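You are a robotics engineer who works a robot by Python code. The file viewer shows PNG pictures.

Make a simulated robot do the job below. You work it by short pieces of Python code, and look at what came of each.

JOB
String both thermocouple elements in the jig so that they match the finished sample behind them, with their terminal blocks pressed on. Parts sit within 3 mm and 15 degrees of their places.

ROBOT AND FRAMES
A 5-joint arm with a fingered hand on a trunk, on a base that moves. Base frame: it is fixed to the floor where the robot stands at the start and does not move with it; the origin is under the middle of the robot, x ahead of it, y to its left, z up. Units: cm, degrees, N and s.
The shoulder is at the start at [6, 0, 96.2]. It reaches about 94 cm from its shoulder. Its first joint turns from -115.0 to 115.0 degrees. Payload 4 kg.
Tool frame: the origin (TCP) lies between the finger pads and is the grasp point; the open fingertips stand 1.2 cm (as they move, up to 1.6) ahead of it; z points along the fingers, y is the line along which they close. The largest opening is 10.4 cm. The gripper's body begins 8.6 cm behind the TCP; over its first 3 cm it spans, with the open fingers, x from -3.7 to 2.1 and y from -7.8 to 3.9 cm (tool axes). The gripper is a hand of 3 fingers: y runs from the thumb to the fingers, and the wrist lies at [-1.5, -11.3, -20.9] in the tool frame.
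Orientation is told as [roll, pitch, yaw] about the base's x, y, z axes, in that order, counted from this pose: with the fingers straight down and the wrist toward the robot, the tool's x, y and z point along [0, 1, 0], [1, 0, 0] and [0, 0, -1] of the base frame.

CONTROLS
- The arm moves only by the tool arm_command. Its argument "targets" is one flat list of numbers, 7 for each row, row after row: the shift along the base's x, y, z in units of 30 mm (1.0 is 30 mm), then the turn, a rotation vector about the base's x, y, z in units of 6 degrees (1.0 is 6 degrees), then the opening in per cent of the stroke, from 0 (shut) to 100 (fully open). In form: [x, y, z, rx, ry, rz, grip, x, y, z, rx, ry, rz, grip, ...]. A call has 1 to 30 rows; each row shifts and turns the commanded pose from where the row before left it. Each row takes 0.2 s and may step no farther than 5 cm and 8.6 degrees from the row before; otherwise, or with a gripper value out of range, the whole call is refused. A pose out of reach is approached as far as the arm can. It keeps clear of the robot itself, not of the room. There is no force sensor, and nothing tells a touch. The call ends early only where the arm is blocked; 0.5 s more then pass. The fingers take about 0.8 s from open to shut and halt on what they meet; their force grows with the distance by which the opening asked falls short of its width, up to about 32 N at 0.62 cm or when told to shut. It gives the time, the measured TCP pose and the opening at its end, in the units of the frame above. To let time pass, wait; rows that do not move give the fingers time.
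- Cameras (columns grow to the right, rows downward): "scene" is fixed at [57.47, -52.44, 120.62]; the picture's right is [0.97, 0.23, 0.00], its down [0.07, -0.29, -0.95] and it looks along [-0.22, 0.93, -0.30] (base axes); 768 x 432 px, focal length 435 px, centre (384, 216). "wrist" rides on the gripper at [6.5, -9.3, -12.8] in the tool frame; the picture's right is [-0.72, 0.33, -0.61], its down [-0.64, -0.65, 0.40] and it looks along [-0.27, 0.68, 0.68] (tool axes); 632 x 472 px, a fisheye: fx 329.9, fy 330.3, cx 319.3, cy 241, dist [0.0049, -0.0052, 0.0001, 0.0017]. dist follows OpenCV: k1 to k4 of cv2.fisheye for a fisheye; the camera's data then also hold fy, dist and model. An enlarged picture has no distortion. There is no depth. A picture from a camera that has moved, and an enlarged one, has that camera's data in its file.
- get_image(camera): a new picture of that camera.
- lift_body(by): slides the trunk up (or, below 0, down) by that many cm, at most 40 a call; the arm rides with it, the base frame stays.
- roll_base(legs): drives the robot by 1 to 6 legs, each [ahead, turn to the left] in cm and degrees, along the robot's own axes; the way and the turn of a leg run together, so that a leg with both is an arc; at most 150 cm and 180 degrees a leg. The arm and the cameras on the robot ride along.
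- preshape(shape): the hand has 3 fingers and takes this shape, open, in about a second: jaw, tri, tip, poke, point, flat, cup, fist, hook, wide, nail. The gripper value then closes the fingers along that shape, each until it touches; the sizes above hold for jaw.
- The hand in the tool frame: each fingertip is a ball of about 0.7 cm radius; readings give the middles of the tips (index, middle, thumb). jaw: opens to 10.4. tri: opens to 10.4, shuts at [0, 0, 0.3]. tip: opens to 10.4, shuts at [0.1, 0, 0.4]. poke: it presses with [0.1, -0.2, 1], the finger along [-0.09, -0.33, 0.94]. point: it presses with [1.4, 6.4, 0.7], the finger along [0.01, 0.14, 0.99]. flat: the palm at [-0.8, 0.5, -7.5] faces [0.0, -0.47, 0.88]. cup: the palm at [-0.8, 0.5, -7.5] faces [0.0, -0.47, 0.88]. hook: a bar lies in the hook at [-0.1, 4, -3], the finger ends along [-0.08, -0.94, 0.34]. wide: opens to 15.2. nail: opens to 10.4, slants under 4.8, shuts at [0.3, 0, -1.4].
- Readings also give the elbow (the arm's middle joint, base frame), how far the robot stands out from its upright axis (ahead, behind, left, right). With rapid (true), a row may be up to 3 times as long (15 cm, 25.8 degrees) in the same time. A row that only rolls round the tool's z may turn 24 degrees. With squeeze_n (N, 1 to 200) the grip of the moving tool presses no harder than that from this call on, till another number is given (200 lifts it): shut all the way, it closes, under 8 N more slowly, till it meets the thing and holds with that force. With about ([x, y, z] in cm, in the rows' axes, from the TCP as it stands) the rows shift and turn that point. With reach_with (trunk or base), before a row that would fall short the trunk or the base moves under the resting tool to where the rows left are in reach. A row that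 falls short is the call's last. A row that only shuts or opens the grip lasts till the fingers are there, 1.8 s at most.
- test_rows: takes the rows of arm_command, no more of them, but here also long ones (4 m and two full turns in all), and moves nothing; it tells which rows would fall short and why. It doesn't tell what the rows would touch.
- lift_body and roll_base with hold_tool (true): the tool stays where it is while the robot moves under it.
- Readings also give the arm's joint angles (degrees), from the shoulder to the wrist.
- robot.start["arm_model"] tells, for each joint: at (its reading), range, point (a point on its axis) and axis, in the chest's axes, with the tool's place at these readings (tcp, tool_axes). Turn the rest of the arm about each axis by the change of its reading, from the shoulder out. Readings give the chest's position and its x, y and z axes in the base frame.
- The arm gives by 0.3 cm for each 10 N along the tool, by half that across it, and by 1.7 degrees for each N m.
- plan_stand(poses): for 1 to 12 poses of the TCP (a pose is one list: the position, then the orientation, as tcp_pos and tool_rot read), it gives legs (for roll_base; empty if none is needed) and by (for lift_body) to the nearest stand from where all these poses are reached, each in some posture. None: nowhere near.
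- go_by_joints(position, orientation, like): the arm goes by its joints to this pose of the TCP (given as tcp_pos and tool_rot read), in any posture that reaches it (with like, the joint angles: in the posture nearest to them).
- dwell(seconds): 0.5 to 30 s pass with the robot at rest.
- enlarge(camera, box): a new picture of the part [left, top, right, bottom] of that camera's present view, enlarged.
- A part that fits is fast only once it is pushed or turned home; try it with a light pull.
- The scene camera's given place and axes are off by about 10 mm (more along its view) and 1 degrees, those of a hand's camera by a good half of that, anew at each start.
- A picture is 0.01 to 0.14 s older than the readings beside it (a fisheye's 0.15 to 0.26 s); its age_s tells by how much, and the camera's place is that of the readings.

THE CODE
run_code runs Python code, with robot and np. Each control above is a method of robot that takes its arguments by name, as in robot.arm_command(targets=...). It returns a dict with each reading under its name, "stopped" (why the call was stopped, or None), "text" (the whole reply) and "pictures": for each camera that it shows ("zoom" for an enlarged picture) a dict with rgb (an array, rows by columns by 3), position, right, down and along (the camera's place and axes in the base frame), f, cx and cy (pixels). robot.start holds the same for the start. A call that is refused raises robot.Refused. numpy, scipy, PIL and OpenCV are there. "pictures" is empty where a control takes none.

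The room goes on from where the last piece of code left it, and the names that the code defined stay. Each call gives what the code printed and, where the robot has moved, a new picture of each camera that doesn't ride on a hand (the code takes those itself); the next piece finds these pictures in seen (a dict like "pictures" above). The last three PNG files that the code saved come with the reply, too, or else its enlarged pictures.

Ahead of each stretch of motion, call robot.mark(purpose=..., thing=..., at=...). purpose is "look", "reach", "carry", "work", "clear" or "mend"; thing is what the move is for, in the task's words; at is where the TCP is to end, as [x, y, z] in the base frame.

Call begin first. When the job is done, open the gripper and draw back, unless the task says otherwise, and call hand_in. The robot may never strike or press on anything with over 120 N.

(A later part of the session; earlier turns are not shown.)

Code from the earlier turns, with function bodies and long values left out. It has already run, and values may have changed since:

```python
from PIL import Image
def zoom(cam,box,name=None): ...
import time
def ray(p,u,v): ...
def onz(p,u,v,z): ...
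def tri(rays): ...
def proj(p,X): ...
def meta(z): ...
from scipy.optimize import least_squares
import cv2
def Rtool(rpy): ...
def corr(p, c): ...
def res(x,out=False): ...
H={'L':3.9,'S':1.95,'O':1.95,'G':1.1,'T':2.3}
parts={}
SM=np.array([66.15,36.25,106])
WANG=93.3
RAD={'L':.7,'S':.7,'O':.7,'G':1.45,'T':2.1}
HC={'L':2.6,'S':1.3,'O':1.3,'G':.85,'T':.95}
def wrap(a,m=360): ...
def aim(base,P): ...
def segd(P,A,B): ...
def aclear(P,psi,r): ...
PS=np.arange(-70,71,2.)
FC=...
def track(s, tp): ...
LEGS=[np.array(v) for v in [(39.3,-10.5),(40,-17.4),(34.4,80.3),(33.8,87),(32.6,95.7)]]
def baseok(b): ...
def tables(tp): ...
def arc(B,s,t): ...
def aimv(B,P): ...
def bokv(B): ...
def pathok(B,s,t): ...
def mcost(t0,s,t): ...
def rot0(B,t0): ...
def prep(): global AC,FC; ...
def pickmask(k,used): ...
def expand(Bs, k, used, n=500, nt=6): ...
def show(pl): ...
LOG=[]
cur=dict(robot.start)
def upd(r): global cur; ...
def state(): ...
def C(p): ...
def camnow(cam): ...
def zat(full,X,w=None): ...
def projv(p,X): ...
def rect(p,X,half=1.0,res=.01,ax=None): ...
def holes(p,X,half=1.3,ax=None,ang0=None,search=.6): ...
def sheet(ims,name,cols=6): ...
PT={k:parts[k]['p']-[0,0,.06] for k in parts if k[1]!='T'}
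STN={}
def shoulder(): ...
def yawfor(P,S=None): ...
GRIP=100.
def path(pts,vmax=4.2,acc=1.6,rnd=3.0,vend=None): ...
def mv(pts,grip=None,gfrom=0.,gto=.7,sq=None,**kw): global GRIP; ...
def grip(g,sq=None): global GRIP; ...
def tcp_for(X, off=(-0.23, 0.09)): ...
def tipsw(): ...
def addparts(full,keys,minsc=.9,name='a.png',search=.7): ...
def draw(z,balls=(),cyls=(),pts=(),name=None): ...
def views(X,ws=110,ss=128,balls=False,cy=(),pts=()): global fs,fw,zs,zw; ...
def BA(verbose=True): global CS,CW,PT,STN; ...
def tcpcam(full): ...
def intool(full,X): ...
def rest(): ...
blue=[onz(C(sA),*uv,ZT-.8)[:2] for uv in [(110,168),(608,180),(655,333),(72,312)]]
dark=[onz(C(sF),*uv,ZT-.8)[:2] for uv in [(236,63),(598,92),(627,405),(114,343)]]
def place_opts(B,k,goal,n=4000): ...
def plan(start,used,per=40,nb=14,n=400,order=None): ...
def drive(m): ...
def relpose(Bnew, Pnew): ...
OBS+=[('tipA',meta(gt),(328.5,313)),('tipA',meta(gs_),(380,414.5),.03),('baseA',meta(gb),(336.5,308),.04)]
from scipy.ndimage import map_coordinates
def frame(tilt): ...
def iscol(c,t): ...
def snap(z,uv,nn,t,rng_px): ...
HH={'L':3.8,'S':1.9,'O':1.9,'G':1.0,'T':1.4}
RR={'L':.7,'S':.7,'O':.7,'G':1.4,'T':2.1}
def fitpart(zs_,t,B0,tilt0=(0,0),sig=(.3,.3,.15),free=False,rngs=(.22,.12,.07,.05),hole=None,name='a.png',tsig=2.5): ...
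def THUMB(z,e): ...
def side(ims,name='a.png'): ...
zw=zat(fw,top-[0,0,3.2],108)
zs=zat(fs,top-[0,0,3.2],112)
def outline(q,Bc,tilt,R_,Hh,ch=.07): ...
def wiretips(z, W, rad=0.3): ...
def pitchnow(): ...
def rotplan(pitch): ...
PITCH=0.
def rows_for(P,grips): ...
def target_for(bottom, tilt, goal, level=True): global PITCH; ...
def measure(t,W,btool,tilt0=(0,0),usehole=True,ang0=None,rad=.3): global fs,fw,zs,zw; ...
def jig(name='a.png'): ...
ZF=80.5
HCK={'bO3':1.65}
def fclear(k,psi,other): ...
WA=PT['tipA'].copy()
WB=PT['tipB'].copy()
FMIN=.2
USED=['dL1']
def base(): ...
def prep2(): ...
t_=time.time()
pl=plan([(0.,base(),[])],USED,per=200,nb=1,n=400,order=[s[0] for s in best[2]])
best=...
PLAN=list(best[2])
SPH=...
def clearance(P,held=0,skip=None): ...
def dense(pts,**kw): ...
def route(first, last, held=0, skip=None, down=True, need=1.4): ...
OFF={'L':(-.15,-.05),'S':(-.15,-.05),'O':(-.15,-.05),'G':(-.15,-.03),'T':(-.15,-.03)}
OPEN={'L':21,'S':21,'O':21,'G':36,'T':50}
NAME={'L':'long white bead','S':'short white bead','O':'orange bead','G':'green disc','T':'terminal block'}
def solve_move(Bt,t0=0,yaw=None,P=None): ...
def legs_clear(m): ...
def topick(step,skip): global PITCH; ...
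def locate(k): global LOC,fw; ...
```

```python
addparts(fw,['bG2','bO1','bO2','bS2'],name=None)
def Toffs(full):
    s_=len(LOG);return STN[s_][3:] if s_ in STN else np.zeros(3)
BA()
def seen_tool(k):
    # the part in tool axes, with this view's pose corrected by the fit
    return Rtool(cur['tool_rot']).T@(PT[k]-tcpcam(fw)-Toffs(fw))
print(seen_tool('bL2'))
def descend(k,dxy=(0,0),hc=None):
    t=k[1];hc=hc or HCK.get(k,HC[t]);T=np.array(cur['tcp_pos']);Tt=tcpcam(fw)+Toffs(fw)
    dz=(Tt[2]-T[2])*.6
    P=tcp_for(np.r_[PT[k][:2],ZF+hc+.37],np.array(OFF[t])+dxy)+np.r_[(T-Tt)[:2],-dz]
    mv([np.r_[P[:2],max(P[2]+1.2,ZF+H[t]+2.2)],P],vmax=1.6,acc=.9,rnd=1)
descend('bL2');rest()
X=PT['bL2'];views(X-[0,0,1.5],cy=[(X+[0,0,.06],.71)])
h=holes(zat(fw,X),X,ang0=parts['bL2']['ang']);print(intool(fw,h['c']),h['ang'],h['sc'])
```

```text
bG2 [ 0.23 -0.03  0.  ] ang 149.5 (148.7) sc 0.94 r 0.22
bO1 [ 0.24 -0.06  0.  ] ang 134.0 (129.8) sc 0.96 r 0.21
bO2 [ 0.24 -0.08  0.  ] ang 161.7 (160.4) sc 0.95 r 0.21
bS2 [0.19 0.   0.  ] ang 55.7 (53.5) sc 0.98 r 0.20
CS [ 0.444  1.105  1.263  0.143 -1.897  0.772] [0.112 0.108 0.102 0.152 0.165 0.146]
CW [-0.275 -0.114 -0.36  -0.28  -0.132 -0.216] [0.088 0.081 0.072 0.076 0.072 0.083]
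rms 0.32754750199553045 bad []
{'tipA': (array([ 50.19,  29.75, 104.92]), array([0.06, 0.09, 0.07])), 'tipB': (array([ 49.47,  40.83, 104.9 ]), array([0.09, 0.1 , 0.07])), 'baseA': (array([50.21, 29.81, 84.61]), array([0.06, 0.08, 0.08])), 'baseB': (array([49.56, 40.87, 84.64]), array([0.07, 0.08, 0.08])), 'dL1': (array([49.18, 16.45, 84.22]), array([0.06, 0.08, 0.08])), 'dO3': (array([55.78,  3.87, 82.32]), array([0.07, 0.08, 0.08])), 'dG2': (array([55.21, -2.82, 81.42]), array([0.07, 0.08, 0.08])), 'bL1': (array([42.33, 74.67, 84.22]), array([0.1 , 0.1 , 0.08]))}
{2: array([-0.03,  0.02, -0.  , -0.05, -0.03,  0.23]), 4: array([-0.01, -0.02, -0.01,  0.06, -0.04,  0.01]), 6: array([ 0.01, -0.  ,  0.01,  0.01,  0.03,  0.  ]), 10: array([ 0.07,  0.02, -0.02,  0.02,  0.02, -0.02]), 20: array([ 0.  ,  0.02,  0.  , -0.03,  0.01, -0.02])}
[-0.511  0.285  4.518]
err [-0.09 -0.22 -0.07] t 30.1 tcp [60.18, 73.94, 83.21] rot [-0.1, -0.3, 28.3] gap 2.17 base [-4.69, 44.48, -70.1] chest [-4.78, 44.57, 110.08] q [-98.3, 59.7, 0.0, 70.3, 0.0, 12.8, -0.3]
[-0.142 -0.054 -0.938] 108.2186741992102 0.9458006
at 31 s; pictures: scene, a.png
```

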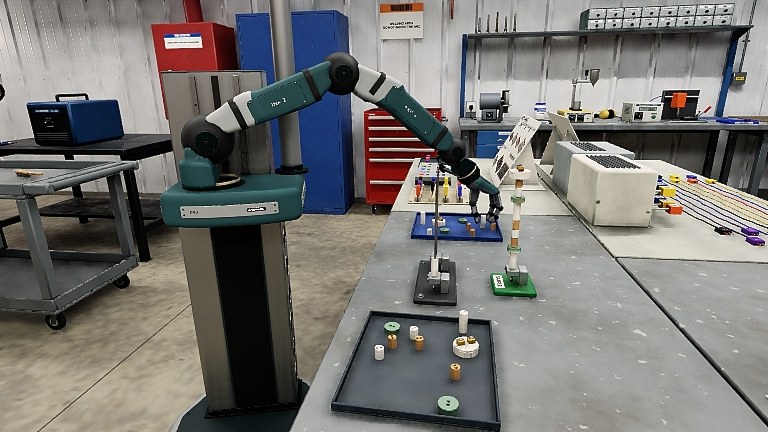

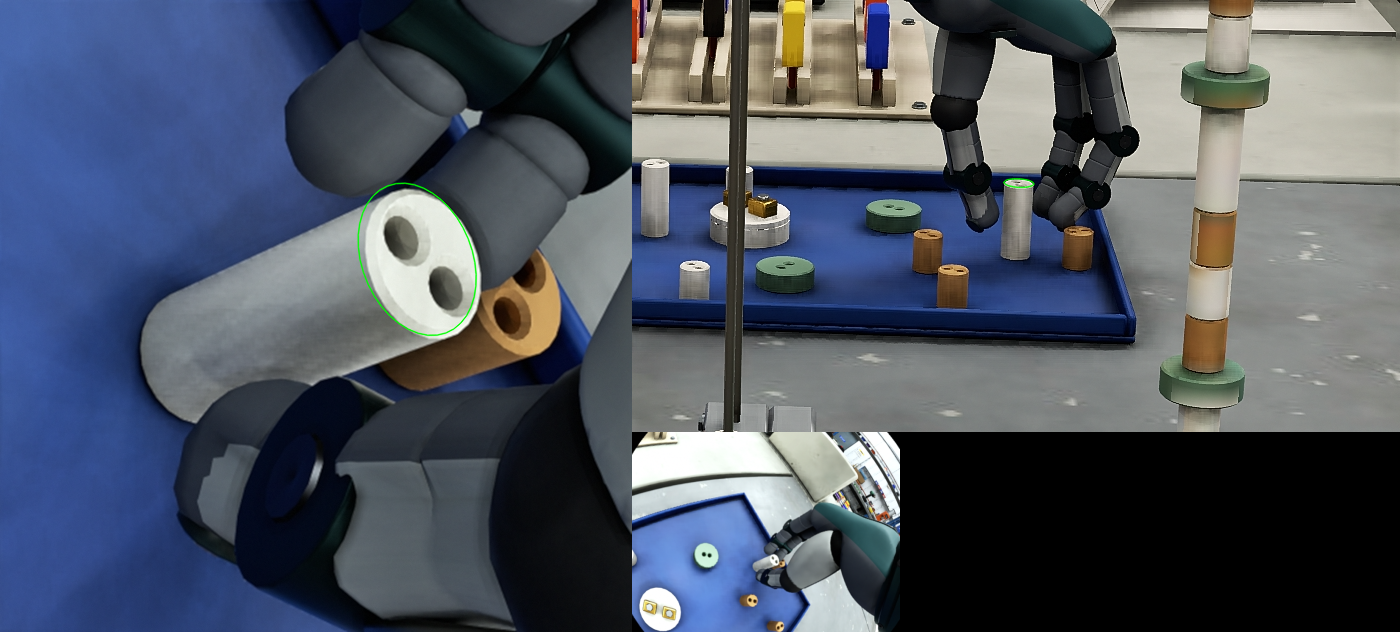

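```python
def inhand(t,bt,angt):
    # hole direction against the tool's yaw, and top centre in tool axes, from the hand camera alone
    global fw
    fw=camnow('wrist');Rt=Rtool(cur['tool_rot']);top=tcpcam(fw)+Rt@(np.array(bt)-[0,0,HH[t]-.09]);z=zat(fw,top)
    h=holes(z,top,ang0=angt+cur['tool_rot'][2],search=.45,half=1.3)
    a=wrap(h['ang']-cur['tool_rot'][2]-angt,180)+angt;tp=intool(fw,h['c'])
    print('in hand: turn %.1f sc %.2f top'%(a-angt,h['sc']),tp.round(2),'gap',cur['finger_gap'],cur['fingertips']);return a,tp,h['sc'],draw(z,pts=[h['c']])
def take(k,sq=5):
    global HELD
    t=k[1];angt=parts[k]['ang']-cur['tool_rot'][2]
    grip(0,sq=sq);rest();f_=camnow('wrist');bz=tcpcam(f_)[2]*.7+cur['tcp_pos'][2]*.3-ZF
    bt=np.array([-.15,-.08,bz]);a,tp,sc,im=inhand(t,bt,angt);Image.fromarray(im).save('b.png')
    if sc>.8: angt=a;bt[:2]=tp[:2]
    HELD=dict(k=k,bt=bt,angt=angt);USED.append(k);return sc
HOV={'L':1.5,'S':1.6,'O':1.6,'G':2.3,'T':3.1}
def carry(step):
    global PITCH,M
    k,_,_,_,m2,B2,_=step;t=k[1];W=PT['tipA' if k[0]=='d' else 'tipB'];T=np.array(cur['tcp_pos']);bt=HELD['bt'];PITCH=0.
    goal=cur['tool_rot'][2]+wrap(WANG-HELD['angt']-cur['tool_rot'][2],180)
    m,E=solve_move(B2,m2[0],goal,W);psi,r_,q1=aimv(E,W);lc=legs_clear(m);print('goal %.1f r %.1f q1 %.1f'%(goal,r_,q1),m.round(1),np.round(lc,1));assert r_<75.5 and abs(q1)<109.5 and lc[0]>34.3 and lc[1]>26.5
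    robot.mark(purpose='carry',thing=NAME[t],at=[float(W[0]),float(W[1]),float(W[2]+bt[2]-1.5)])
    zc=108.2+bt[2];Pr=relpose(E,np.r_[W[:2],zc]);held=USED.pop()
    try: o=route(T+[0,0,7],Pr,held=bt[2],down=False,need=1.2)
    finally: USED.append(held)
    mv(o,rnd=4)
    a,tp,sc,im=inhand(t,bt,HELD['angt'])
    if sc>.8 and t!='T': goal-=a-HELD['angt'];HELD['angt']=a;bt[:2]=tp[:2]
    m,E=solve_move(B2,m2[0],goal,W);drive(m)
    f_=camnow('wrist');Bc=tcpcam(f_)+Rtool(cur['tool_rot'])@bt
    P=target_for(Bc,np.zeros(2),W+[0,0,HOV[t]]);mv([P],acc=1.2);rest()
    return look()
def look(tilt0=(0,0)):
    global fw,fs,zw,zs,M
    k=HELD['k'];t=k[1];W=PT['tipA' if k[0]=='d' else 'tipB']
    fw=camnow('wrist');fs=camnow('scene');Rt=Rtool(cur['tool_rot']);B0=tcpcam(fw)+Rt@HELD['bt']
    mid=(B0+[0,0,HH[t]]+W)/2;zw=zat(fw,mid,108 if t!='T' else 140);zs=zat(fs,mid,112);hole=None;ang=HELD['angt']+cur['tool_rot'][2]
    c,sc,im=wiretips(zw,W,.35);d=np.zeros(3)
    if sc>35:
        o,v=ray(C(zw),*projv(C(zw),c));d=W-c;d-=v*(d@v);OBS.append(('tipA' if k[0]=='d' else 'tipB',meta(zw),projv(C(zw),c)))
    zw2=dict(zw);zw2['position']=zw['position']+d;B0=B0+d
    if t!='T':
        h=holes(zw2,B0+frame(tilt0)[2]*(HH[t]-.09),ang0=ang,search=.4);print('holes ang %.1f sc %.2f'%(h['ang'],h['sc']),end=' ')
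        if h['sc']>.85: hole=h['uv'];ang=h['ang']
    x,ims,n=fitpart([zw2,zs],t,B0,tilt0,hole=hole,sig=(.25,.25,.2),rngs=(.3,.15,.08,.05))
    for i_,z_ in zip(ims,(zw2,zs)):
        for sg in(1,-1): cv2.circle(i_,tuple(np.round(projv(C(z_),W+sg*.32*np.array([np.cos(np.radians(WANG)),np.sin(np.radians(WANG)),0]))-.5).astype(int)),2,(255,0,255),-1)
    ims[1]=ims[1][:,160:608];side(ims)
    print('yaw err %.1f'%wrap(ang-WANG,180),'tilt',x[3:5].round(1),n,'tool',intool(fw,x[:3]-d).round(2),'| tips sc %.0f shift'%sc,d.round(2),'| wire-bottom',(W-x[:3]).round(2))
    M=dict(B=x[:3],tilt=x[3:5],W=W,Tt=tcpcam(fw)+d,ang=ang,sc=sc);return M
take('bL2');M=carry(PLAN[0])
```

```text
t 31.8 tcp [60.18, 73.93, 83.23] rot [-0.1, -0.3, 28.3] gap 0.49 base [-4.69, 44.48, -70.1] chest [-4.78, 44.57, 110.08] q [-98.3, 59.6, 0.0, 70.3, 0.0, 12.8, -0.3]
[[0.63, 0.83, 0.47], [-1.06, 0.75, 0.35], [0.01, -1.4, 0.29]]
in hand: turn 3.4 sc 0.88 top [-0.24 -0.08 -0.91] gap 0.62 [[0.64, 0.95, 0.47], [-1.06, 0.75, 0.35], [0.01, -1.4, 0.29]]
goal 9.7 r 48.1 q1 -68.2 [ 0.   8.8 11.6] [53.  32.8]
err [0.21 0.25 0.19] t 36.0 tcp [45.69, 38.79, 111.14] rot [0.4, -0.3, -2.4] gap 0.4 base [-4.69, 44.48, -70.1] chest [-4.79, 44.56, 110.08] q [-68.3, -0.6, 0.0, 116.4, 0.0, 26.9, 0.6]
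in hand: turn 3.1 sc 0.84 top [-0.36 -0.01 -0.91] gap 0.4 [[0.6, 0.78, 0.42], [-1.08, 0.8, 0.38], [-0.05, -1.34, 0.35]]
drive [[6.1, 12.2]] off [-0.   0.1 -0.5]
t 37.6 tcp [48.45, 43.91, 111.12] rot [0.2, -0.3, 9.8] gap 0.39 base [-2.04, 39.16, -58.4] chest [-2.25, 39.05, 110.21] q [-68.2, -0.5, 0.0, 116.3, 0.0, 26.9, 0.5]
err [-0.09 -0.05 -0.15] t 38.7 tcp [49.34, 41.16, 108.86] rot [-0.1, -0.3, 6.8] gap 0.39 base [-2.04, 39.17, -58.4] chest [-2.24, 39.04, 110.21] q [-65.0, 1.6, 0.0, 117.6, 0.0, 23.6, 0.1]
holes ang 91.3 sc 0.81 yaw err 0.2 tilt [-0.3  3.1] [40, 51] tool [-0.4  -0.29  2.78] | tips sc 42 shift [ 0.11 -0.02  0.08] | wire-bottom [ 0.17  0.14 -1.39]
at 39 s; pictures: scene, b.png, a.png
```

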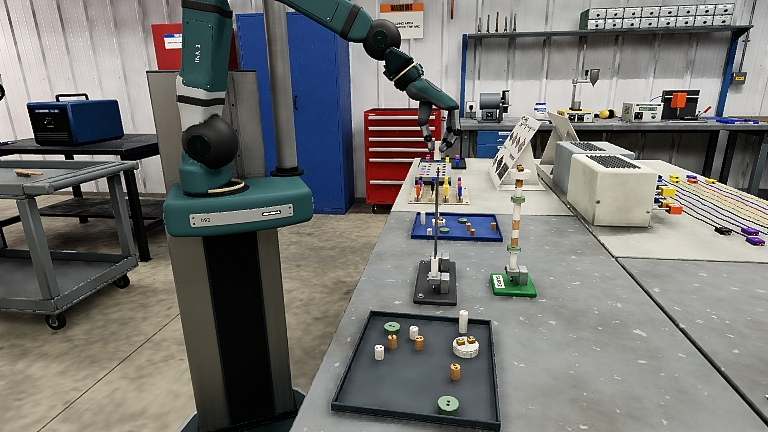

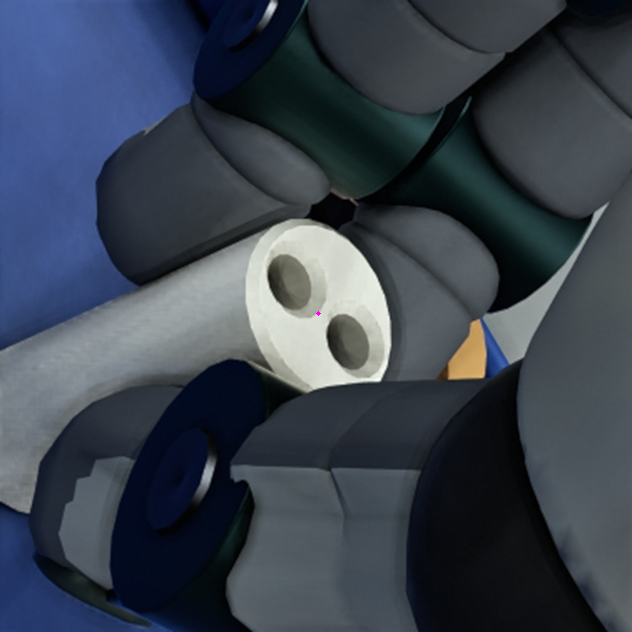

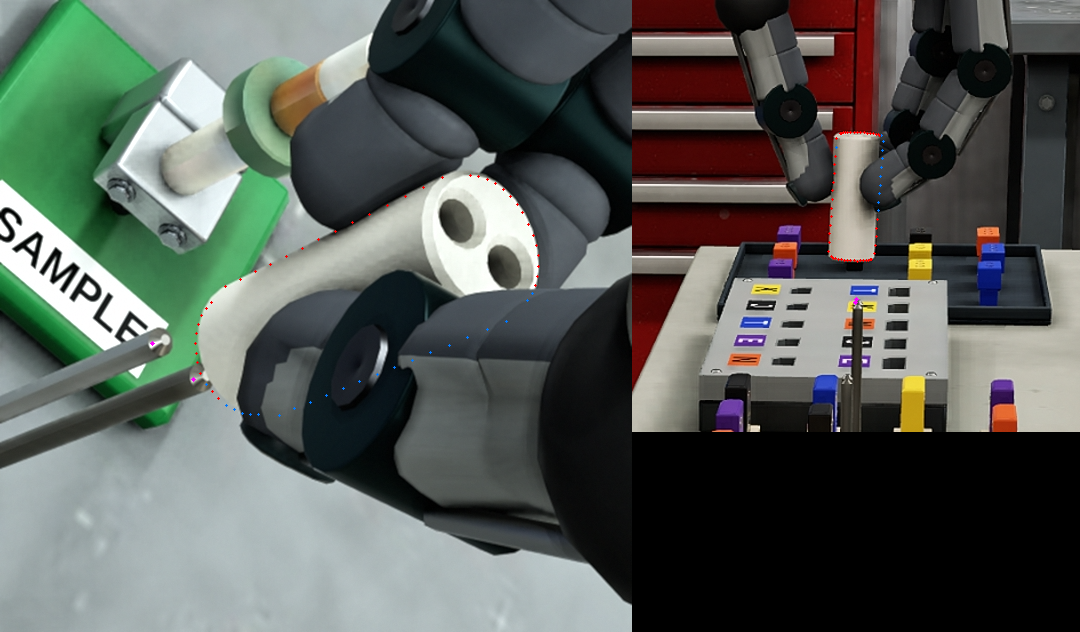

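```python
OBS.pop()
WD=.32*np.array([np.cos(np.radians(WANG)),np.sin(np.radians(WANG)),0])
def onetip(z,X,rad=.22):
    im,g=rect(z,X,.4,.005);I=im.astype(np.float32).min(2)
    k_=np.hypot(*np.meshgrid(np.arange(-22,23),np.arange(-22,23)))*.005
    inner=(k_<.045).astype(np.float32);ring=((k_>.075)&(k_<.11)).astype(np.float32)
    D=cv2.filter2D(I,-1,inner/inner.sum())-cv2.filter2D(I,-1,ring/ring.sum());xx,yy=np.meshgrid(g,g[::-1]);D[np.hypot(xx,yy)>rad]=-99
    j=np.unravel_index(D.argmax(),D.shape);cv2.circle(im,(int(j[1]),int(j[0])),2,(255,0,0),-1)
    return np.array([xx[j],yy[j],0]),D[j],im
W=PT['tipB'];o=[onetip(zw,W+sg*WD) for sg in(1,-1)];print([(a[0],a[1]) for a in o]);side([cv2.resize(a[2],None,fx=2,fy=2) for a in o],'b.png')
def wiretips(z,W,rad=.3):
    o=[onetip(z,W+sg*WD) for sg in(1,-1)]
    if np.linalg.norm(o[0][0]-o[1][0])<.05 and min(o[0][1],o[1][1])>35: return W+(o[0][0]+o[1][0])/2,min(o[0][1],o[1][1]),None
    b=max(o,key=lambda a:a[1]);print('[one tip]',end=' ');return W+b[0],(b[1] if b[1]>60 else 0),None
M=look((0,3))
```

```text
[(array([0.11, 0.06, 0.  ]), np.float32(121.3309)), (array([-0.16 ,  0.055,  0.   ]), np.float32(87.709465))]
[one tip] holes ang 91.4 sc 0.81 yaw err 0.2 tilt [-0.   1.8] [8, 54] tool [-0.34 -0.09  2.69] | tips sc 121 shift [-0.09 -0.07 -0.03] | wire-bottom [ 0.17  0.11 -1.37]
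at 39 s; pictures: b.png, a.png
```

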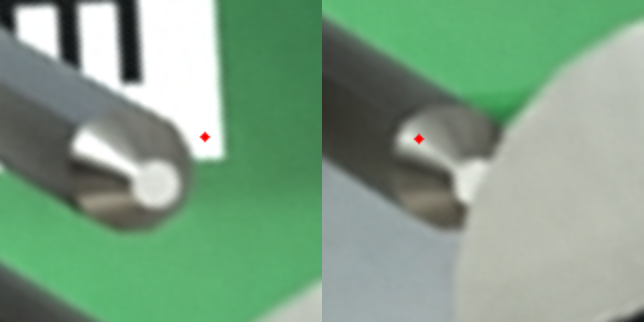

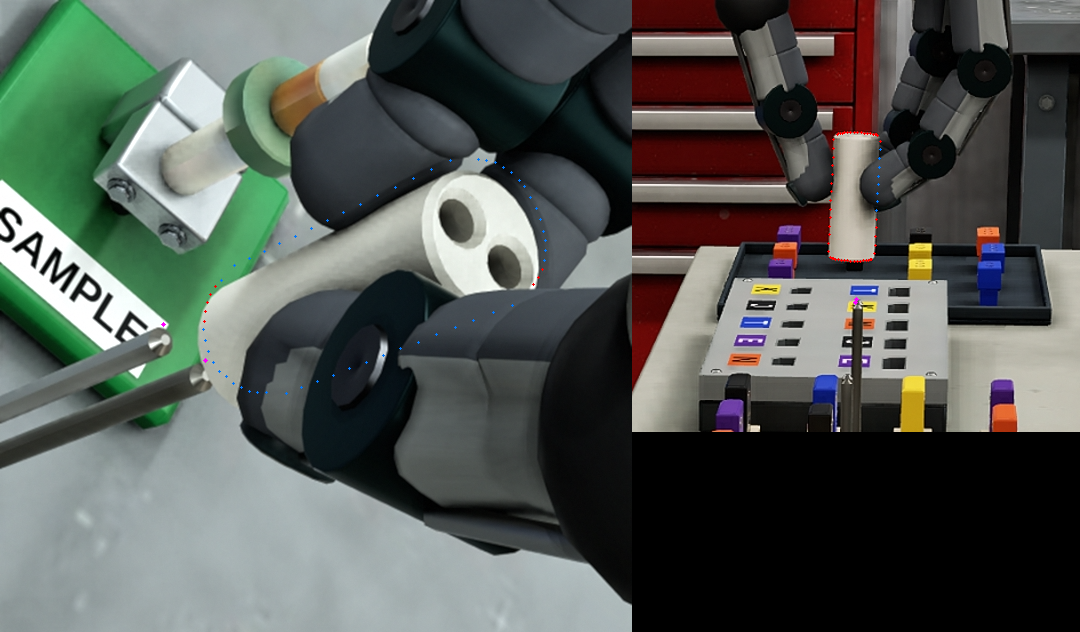

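```python
OBS.pop()
def onetip(z,X,rad=.25):
    im,g=rect(z,X,.4,.005);I=cv2.GaussianBlur(im.astype(np.float32).min(2),(0,0),1);xx,yy=np.meshgrid(g,g[::-1]);jj,ii=np.meshgrid(np.arange(161),np.arange(161))
    A=np.linspace(0,2*np.pi,16,endpoint=False);smp=lambda r,a:map_coordinates(I,[ii+r*np.sin(a)/.005,jj+r*np.cos(a)/.005],order=1,mode='nearest')
    inn=np.array([smp(.04,a) for a in A]);out=np.array([smp(.08,a) for a in A]);d=np.sort(inn-out,0)
    D=d[2:10].mean(0)-2*inn.std(0);D[np.hypot(xx,yy)>rad]=-99;D=cv2.GaussianBlur(D.astype(np.float32),(0,0),1.5)
    j=np.unravel_index(D.argmax(),D.shape);cv2.circle(im,(int(j[1]),int(j[0])),2,(255,0,0),-1)
    return np.array([xx[j],yy[j],0]),D[j],im
def wiretips(z,W,rad=.3):
    global TIPIM
    o=[onetip(z,W+sg*WD) for sg in(1,-1)];TIPIM=np.concatenate([a[2] for a in o],1);print('tips',[(a[0][:2].round(2).tolist(),int(a[1])) for a in o],end=' ')
    if np.linalg.norm(o[0][0]-o[1][0])<.05 and min(o[0][1],o[1][1])>15: return W+(o[0][0]+o[1][0])/2,99,None
    b=max(o,key=lambda a:a[1]);return W+b[0],(50 if b[1]>35 else 0),None
_side=side
def side(ims,name='a.png'):
    global TIPIM
    if globals().get('TIPIM') is not None and len(ims)==2 and ims[1].shape[0]==432:
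        S=np.zeros((632,ims[1].shape[1],3),np.uint8);S[:432]=ims[1];S[450:611,:322]=TIPIM;ims=[ims[0],S];TIPIM=None
    _side(ims,name)
M=look((0,2))
```

```text
tips [([-0.01, -0.06], 85), ([0.16, -0.03], 0)] holes ang 91.4 sc 0.82 yaw err 0.2 tilt [0.1 1.5] [39, 54] tool [-0.35 -0.21  2.73] | tips sc 50 shift [ 0.02  0.06 -0.01] | wire-bottom [ 0.19  0.01 -1.36]
at 39 s; pictures: a.png
```

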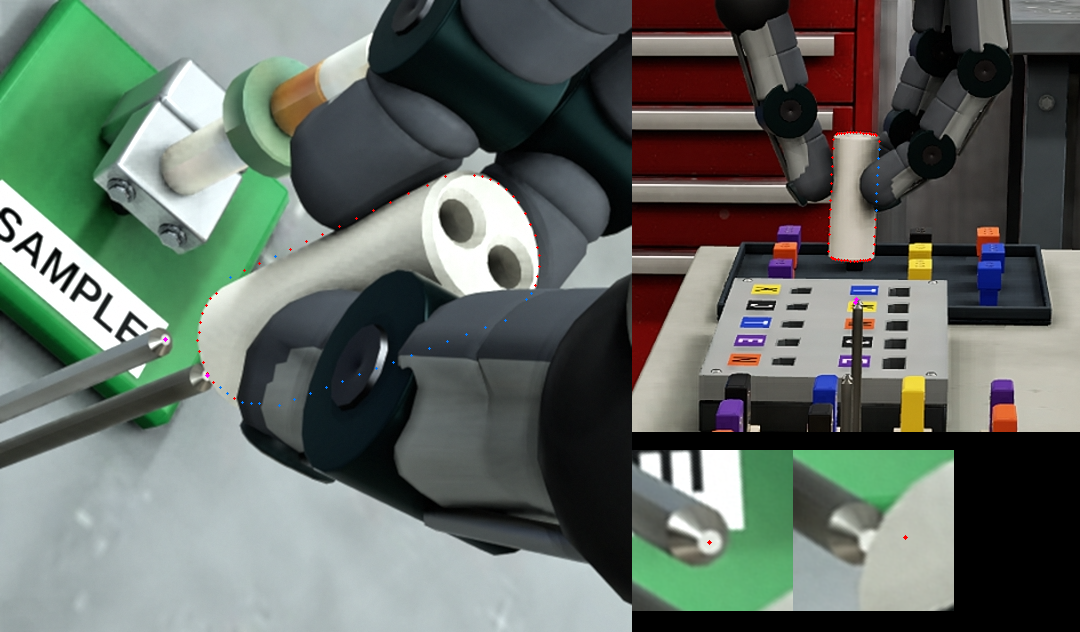

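```python
def iscol(c,t):
    c=np.asarray(c,float);r,g,b=c[...,0],c[...,1],c[...,2]
    if t=='O': return (r>1.25*b+8)&(r>g*1.12)&(r>45)
    if t=='G': return (g>r*1.13)&(g>b*1.04)&(g>28)
    return (c.min(-1)>70)&(r>=b*.96)&(r<b*1.35)&(g<r*1.1)
M=look((0,2))
DEPTH={'L':2.0,'S':1.5,'O':1.5,'G':1.5}
def thread(depth=None):
    t=HELD['k'][1];depth=depth or DEPTH[t];W=M['W'];T=np.array(cur['tcp_pos']);sh=T-M['Tt']
    B=M['B']+sh;P1=target_for(B,M['tilt'],W+sh+[0,0,.6]);P2=P1-[0,0,.6+depth]
    global PITCH
    n1=max(2,int(np.ceil(np.linalg.norm(P1-T)/.6)));A=[T+(P1-T)*f for f in np.arange(1,n1+1)/n1]
    n2=int(np.ceil((.6+depth)/.5));Bq=[P1+(P2-P1)*f for f in np.arange(1,n2+1)/n2]
    rows=rows_for(A,[GRIP]*n1)
    for _ in Bq: rows+=[0,0,float(P2[2]-P1[2])/n2/3,0,0,0,GRIP]
    r=upd(robot.arm_command(targets=rows));rest();state()
    global fw,fs,zw,zs
    fw=camnow('wrist');fs=camnow('scene');Bx=W-[0,0,depth];zw=zat(fw,Bx+[0,0,HH[t]/2],108);zs=zat(fs,Bx+[0,0,HH[t]/2],112)
    cy=[(Bx,RR[t]),(Bx+[0,0,HH[t]],RR[t])];side([draw(zw,cyls=cy),draw(zs,cyls=cy)[:,160:608]])
thread()
```

```text
tips [([-0.01, -0.05], 80), ([0.18, -0.04], 0)] holes ang 91.4 sc 0.81 yaw err 0.2 tilt [0.2 1.5] [39, 55] tool [-0.35 -0.21  2.73] | tips sc 50 shift [ 0.02  0.05 -0.01] | wire-bottom [ 0.19  0.01 -1.36]
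t 41.8 tcp [49.47, 41.07, 105.63] rot [-0.1, -1.7, 6.7] gap 0.64 base [-2.04, 39.16, -58.4] chest [-2.23, 39.04, 110.21] q [-64.9, 3.8, 0.0, 121.6, 0.0, 15.8, 0.1]
at 42 s; pictures: scene, a.png
```

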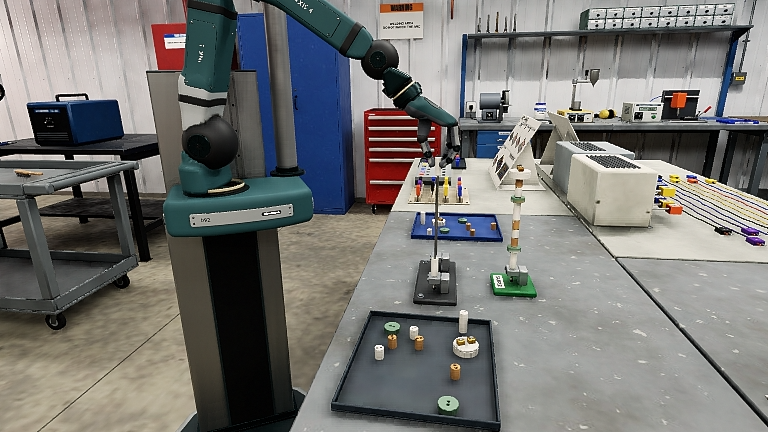

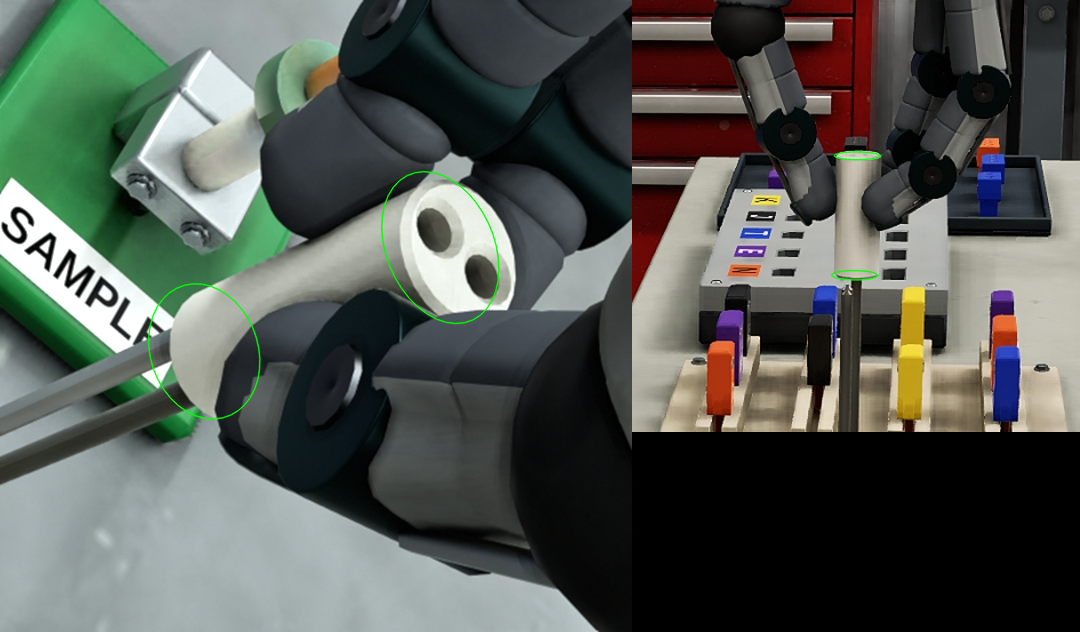

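```python
def release(g=None):
    t=HELD['k'][1];T=cur['tcp_pos'];robot.mark(purpose='clear',thing=NAME[t],at=[T[0],T[1],109.8]);grip(g or OPEN[t])
def jig(name='c.png'):
    z=zoom('scene',[380,160,560,305]);Image.fromarray(z['rgb'][:,100:668]).save(name)
release();PLAN.pop(0)
h=topick(PLAN[0],'b');jig()
```

```text
t 42.9 tcp [49.47, 41.06, 105.64] rot [-0.1, -1.7, 6.7] gap 2.25 base [-2.04, 39.16, -58.4] chest [-2.24, 39.03, 110.21] q [-64.9, 3.8, 0.0, 121.6, 0.0, 15.8, 0.1]
[[0.65, 1.77, 0.43], [-1.18, 1.71, 0.42], [0.0, -2.06, 0.33]]
bG2 psi 38.6 r 68.9 q1 -97.0 fc 1.54 arm 17.2
err [0.14 0.03 0.04] t 46.2 tcp [54.24, 78.18, 86.34] rot [0.0, 0.0, 38.7] gap 3.8 base [-2.04, 39.16, -58.4] chest [-2.22, 39.03, 110.21] q [-96.8, 51.7, 0.0, 80.2, 0.0, 10.9, 0.0]
bG2 seen [ 0.06 -0.13  0.  ] ang 149.4 (149.5) sc 0.94 tool [-0.31 -0.13  4.99] cam-tcp [-0.11  0.03  0.04]
at 47 s; pictures: scene, a.png, c.png
```

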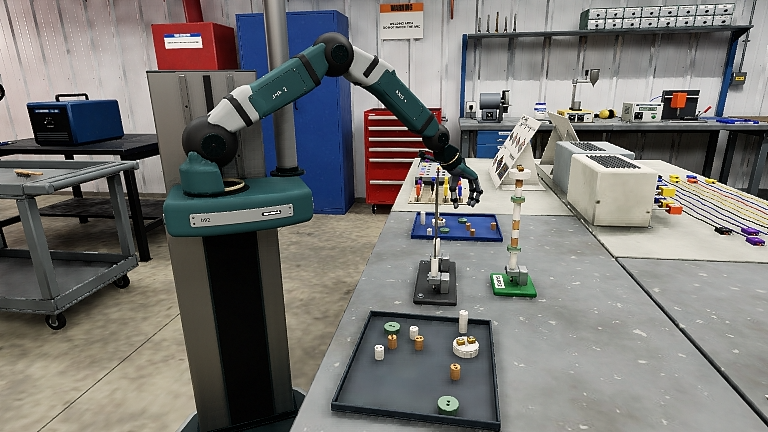

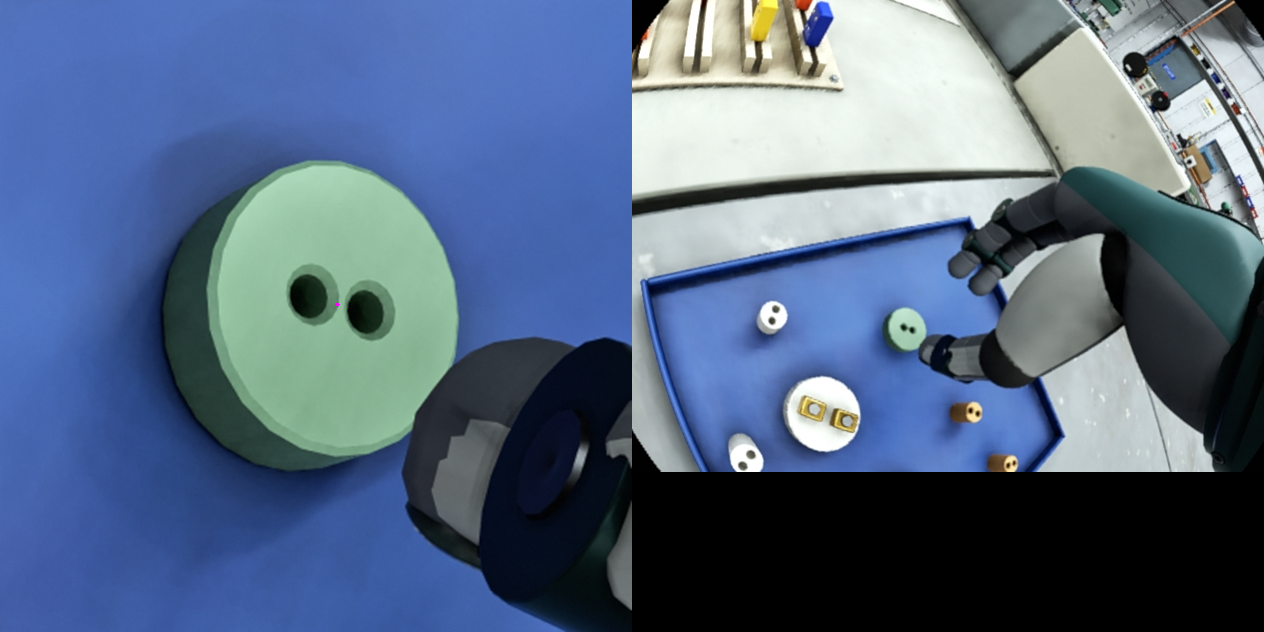

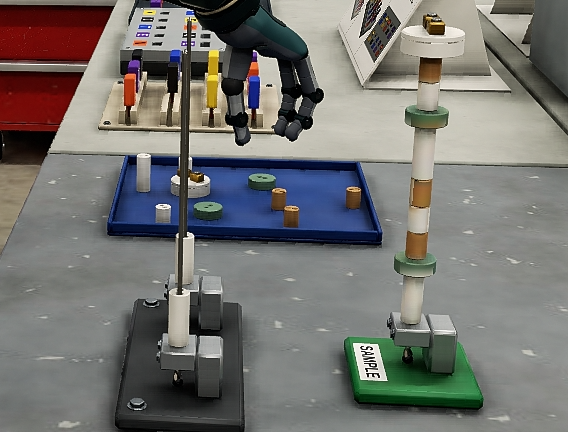

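```python
def descend(k,dxy=(0,0),hc=None):
    t=k[1];hc=hc or HCK.get(k,HC[t]);T=np.array(cur['tcp_pos']);dz=(tcpcam(fw)[2]-T[2])*.65
    P=tcp_for(np.r_[LOC[:2],ZF+hc+.37-dz],np.array(OFF[t])+dxy)
    mv([np.r_[P[:2],max(P[2]+1.2,ZF+H[t]+2.2)],P],vmax=1.6,acc=.9,rnd=1,vend=.35)
descend('bG2',hc=.76);rest()
X=PT['bG2'];views(X,balls=True,cy=[(X+[0,0,.06],1.42)])
h=holes(zat(fw,X),X,ang0=parts['bG2']['ang']);print(intool(fw,h['c']),h['ang'],h['sc'],tcpcam(fw),cur['fingertips'])
```

```text
err [0.01 0.22 0.09] t 47.9 tcp [54.28, 78.22, 81.69] rot [0.0, 0.0, 38.7] gap 3.8 base [-2.04, 39.16, -58.4] chest [-2.23, 39.04, 110.21] q [-96.7, 56.9, 0.0, 79.0, 0.0, 6.9, 0.0]
[-0.223 -0.249  0.312] 149.06301035282385 0.94526005 [54.127 78.146 81.733] [[0.56, 2.49, 0.42], [-1.12, 2.59, 0.46], [-0.01, -2.59, 0.29]]
at 48 s; pictures: scene, a.png
```

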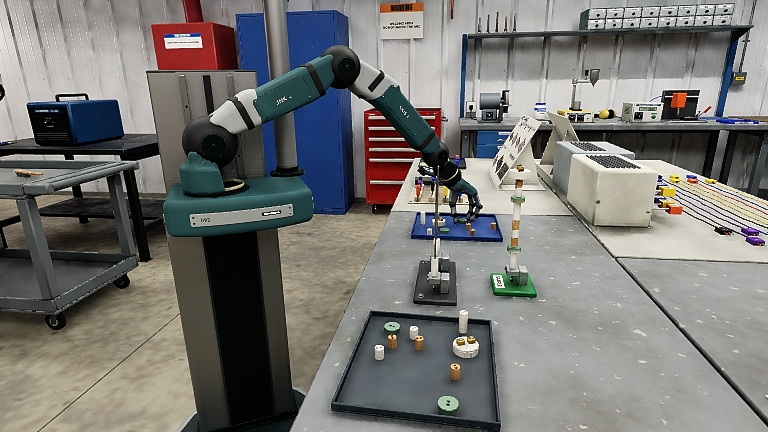

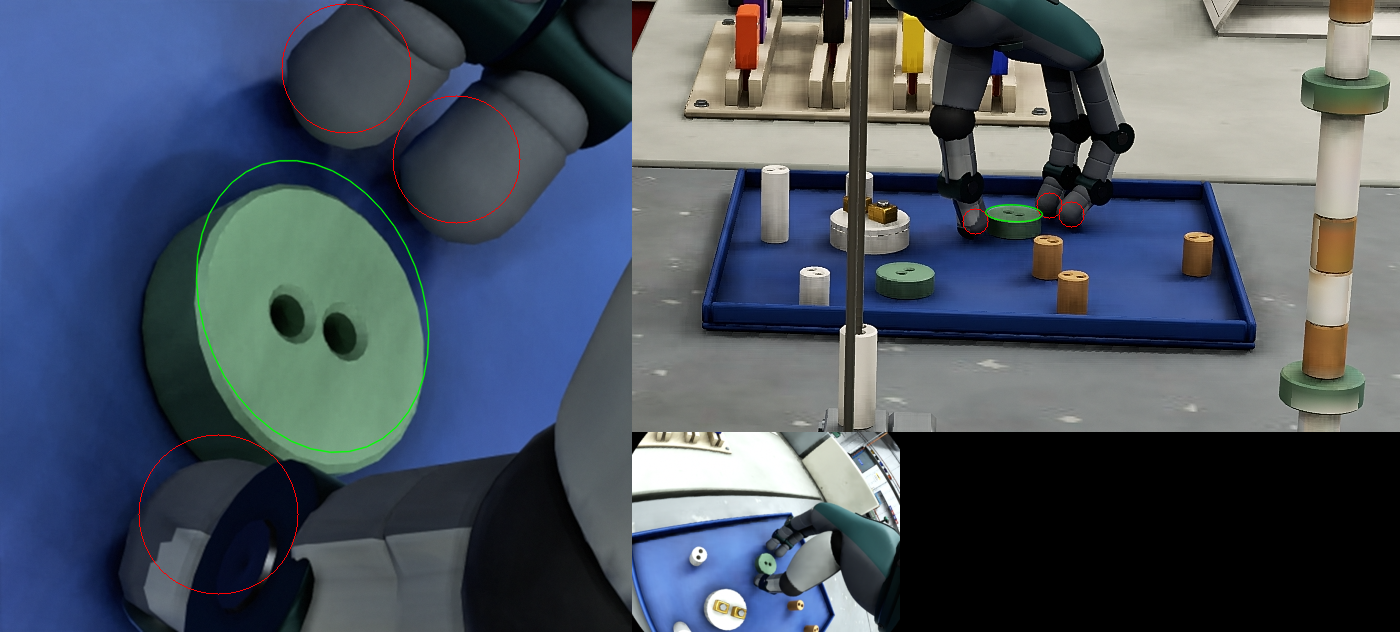

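```python
HH.update(G=1.0);RR.update(G=1.42)
take('bG2');views(X,cy=[(X+[0,0,.06],1.42)])
```

```text
t 49.9 tcp [54.28, 78.22, 81.72] rot [0.0, -0.2, 38.6] gap 2.25 base [-2.04, 39.16, -58.4] chest [-2.22, 39.05, 110.21] q [-96.7, 56.9, 0.0, 79.0, 0.0, 6.9, 0.0]
[[0.63, 1.75, 0.42], [-1.09, 1.73, 0.51], [-0.05, -2.07, 0.28]]
in hand: turn -0.6 sc 0.94 top [-0.2  -0.08  0.33] gap 2.27 [[0.63, 1.75, 0.42], [-1.09, 1.73, 0.51], [-0.05, -2.07, 0.28]]
at 50 s; pictures: scene, b.png, a.png
```

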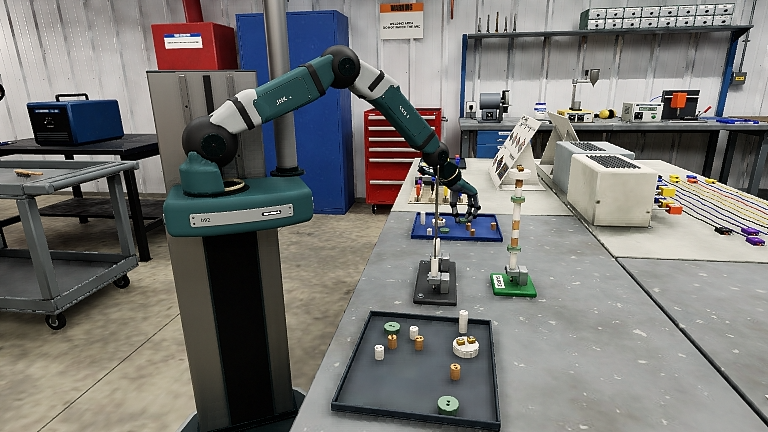

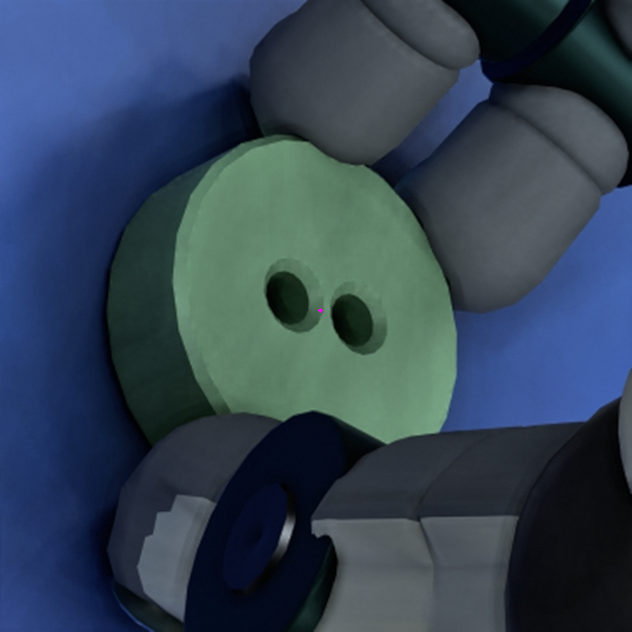

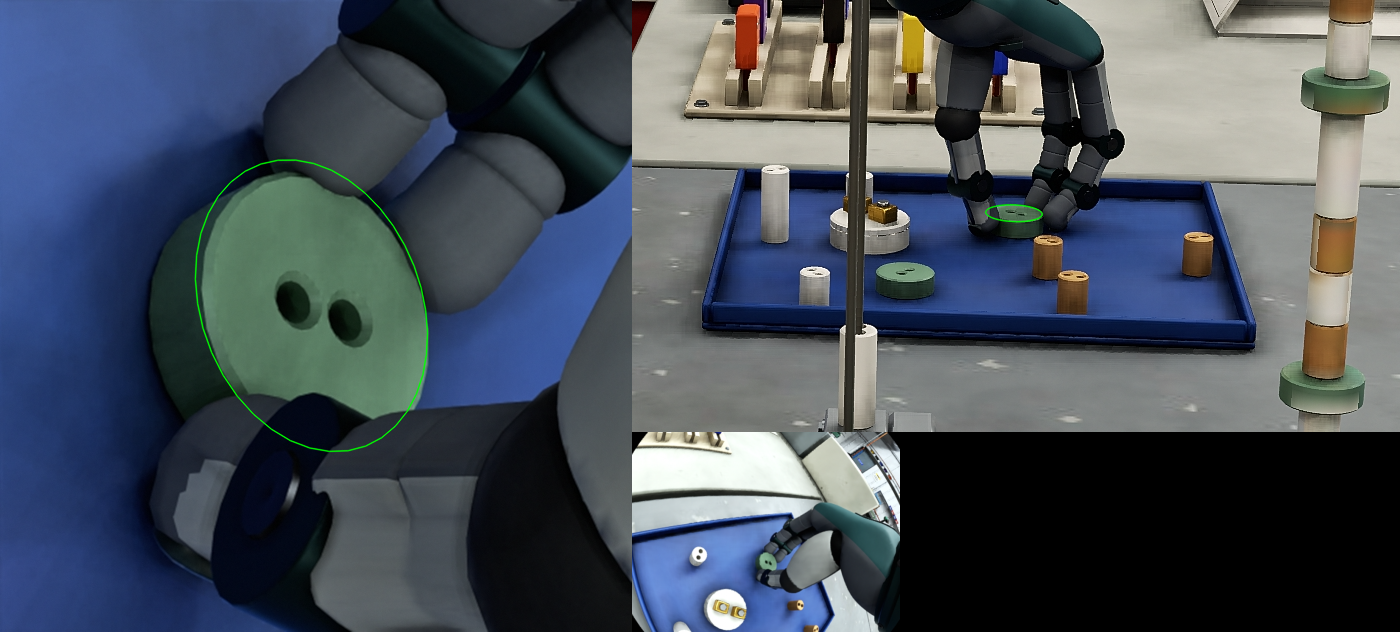

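```python
robot.mark(purpose='carry',thing='green disc',at=[49.5,40.8,104.7])
T=np.array(cur['tcp_pos']);mv([T+[0,0,2.2]],acc=.6);rest()
a,tp,sc,im=inhand('G',HELD['bt'],HELD['angt'])
fs=camnow('scene');B0=tcpcam(fw)+Rtool(cur['tool_rot'])@HELD['bt'];zw=zat(fw,B0,100);zs=zat(fs,B0,90)
x,ims,n=fitpart([zw,zs],'G',B0,free=True);print(x,n,intool(fw,x[:3]));side(ims)
```

```text
err [-0.12 -0.03 -0.15] t 51.7 tcp [54.16, 78.19, 83.76] rot [0.0, -0.2, 38.5] gap 2.21 base [-2.04, 39.16, -58.4] chest [-2.23, 39.04, 110.21] q [-96.6, 54.4, 0.0, 79.9, 0.0, 8.5, -0.1]
in hand: turn 0.5 sc 0.95 top [-0.19  0.05  0.33] gap 2.21 [[0.63, 1.75, 0.42], [-1.09, 1.73, 0.51], [-0.04, -1.79, 0.3]]
[54.352 77.917 82.563  0.12   0.524  1.311  1.046] [19, 40] [-0.145  0.025  1.333]
at 52 s; pictures: scene, a.png
```

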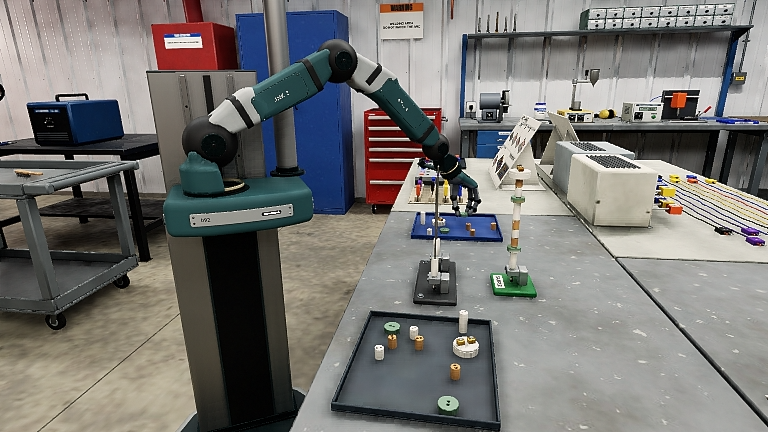

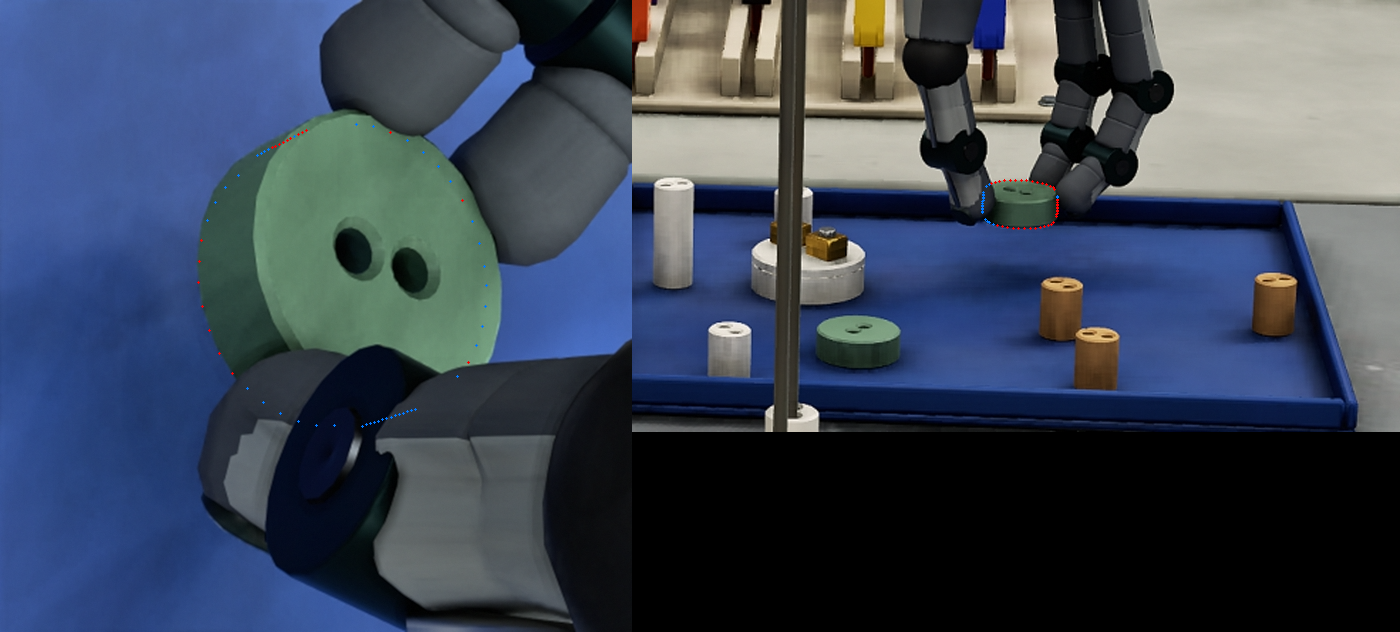

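```python
def fitmulti(zs_,t,B0,hole,tilts,**kw):
    best=None
    for tl in tilts:
        Bs=B0+(np.array([0,0,1])-frame(tl)[2])*HH[t]
        x,ims,n=fitpart(zs_,t,Bs,tl,hole=hole,tsig=10,sig=(.25,.25,.2),**kw)
        sc=0
        for z in zs_:
            q=C(z);uv,nn=outline(q,x[:3],x[3:5],x[5],x[6]);s_=q['f']/np.linalg.norm(x[:3]-q['position']);e,ok,g=snap(z,uv,nn,t,max(2.5,.06*s_))
            sc+=(ok*np.exp(-(((e-uv)*nn).sum(1)/s_/.03)**2)).sum()
        if best is None or sc>best[0]: best=(sc,x,ims,n)
    return best
h=holes(zw,B0+[0,0,.91],ang0=149);Bh=h['c']-[0,0,.91]
sc,x,ims,n=fitmulti([zw,zs],'G',Bh,h['uv'],[(0,0),(6,0),(-6,0),(0,6),(0,-6),(-5,5),(5,5)]);print(sc,x,n,intool(fw,x[:3]));side(ims)
z=zat(fs,B0+[0,0,.5],48);Image.fromarray(z['rgb']).save('b.png')
```

```text
47.85579782936344 [54.261 77.84  82.606 -0.553 -0.18   1.42   1.   ] [21, 38] [-0.148 -0.094  1.29 ]
at 52 s; pictures: a.png, b.png
```

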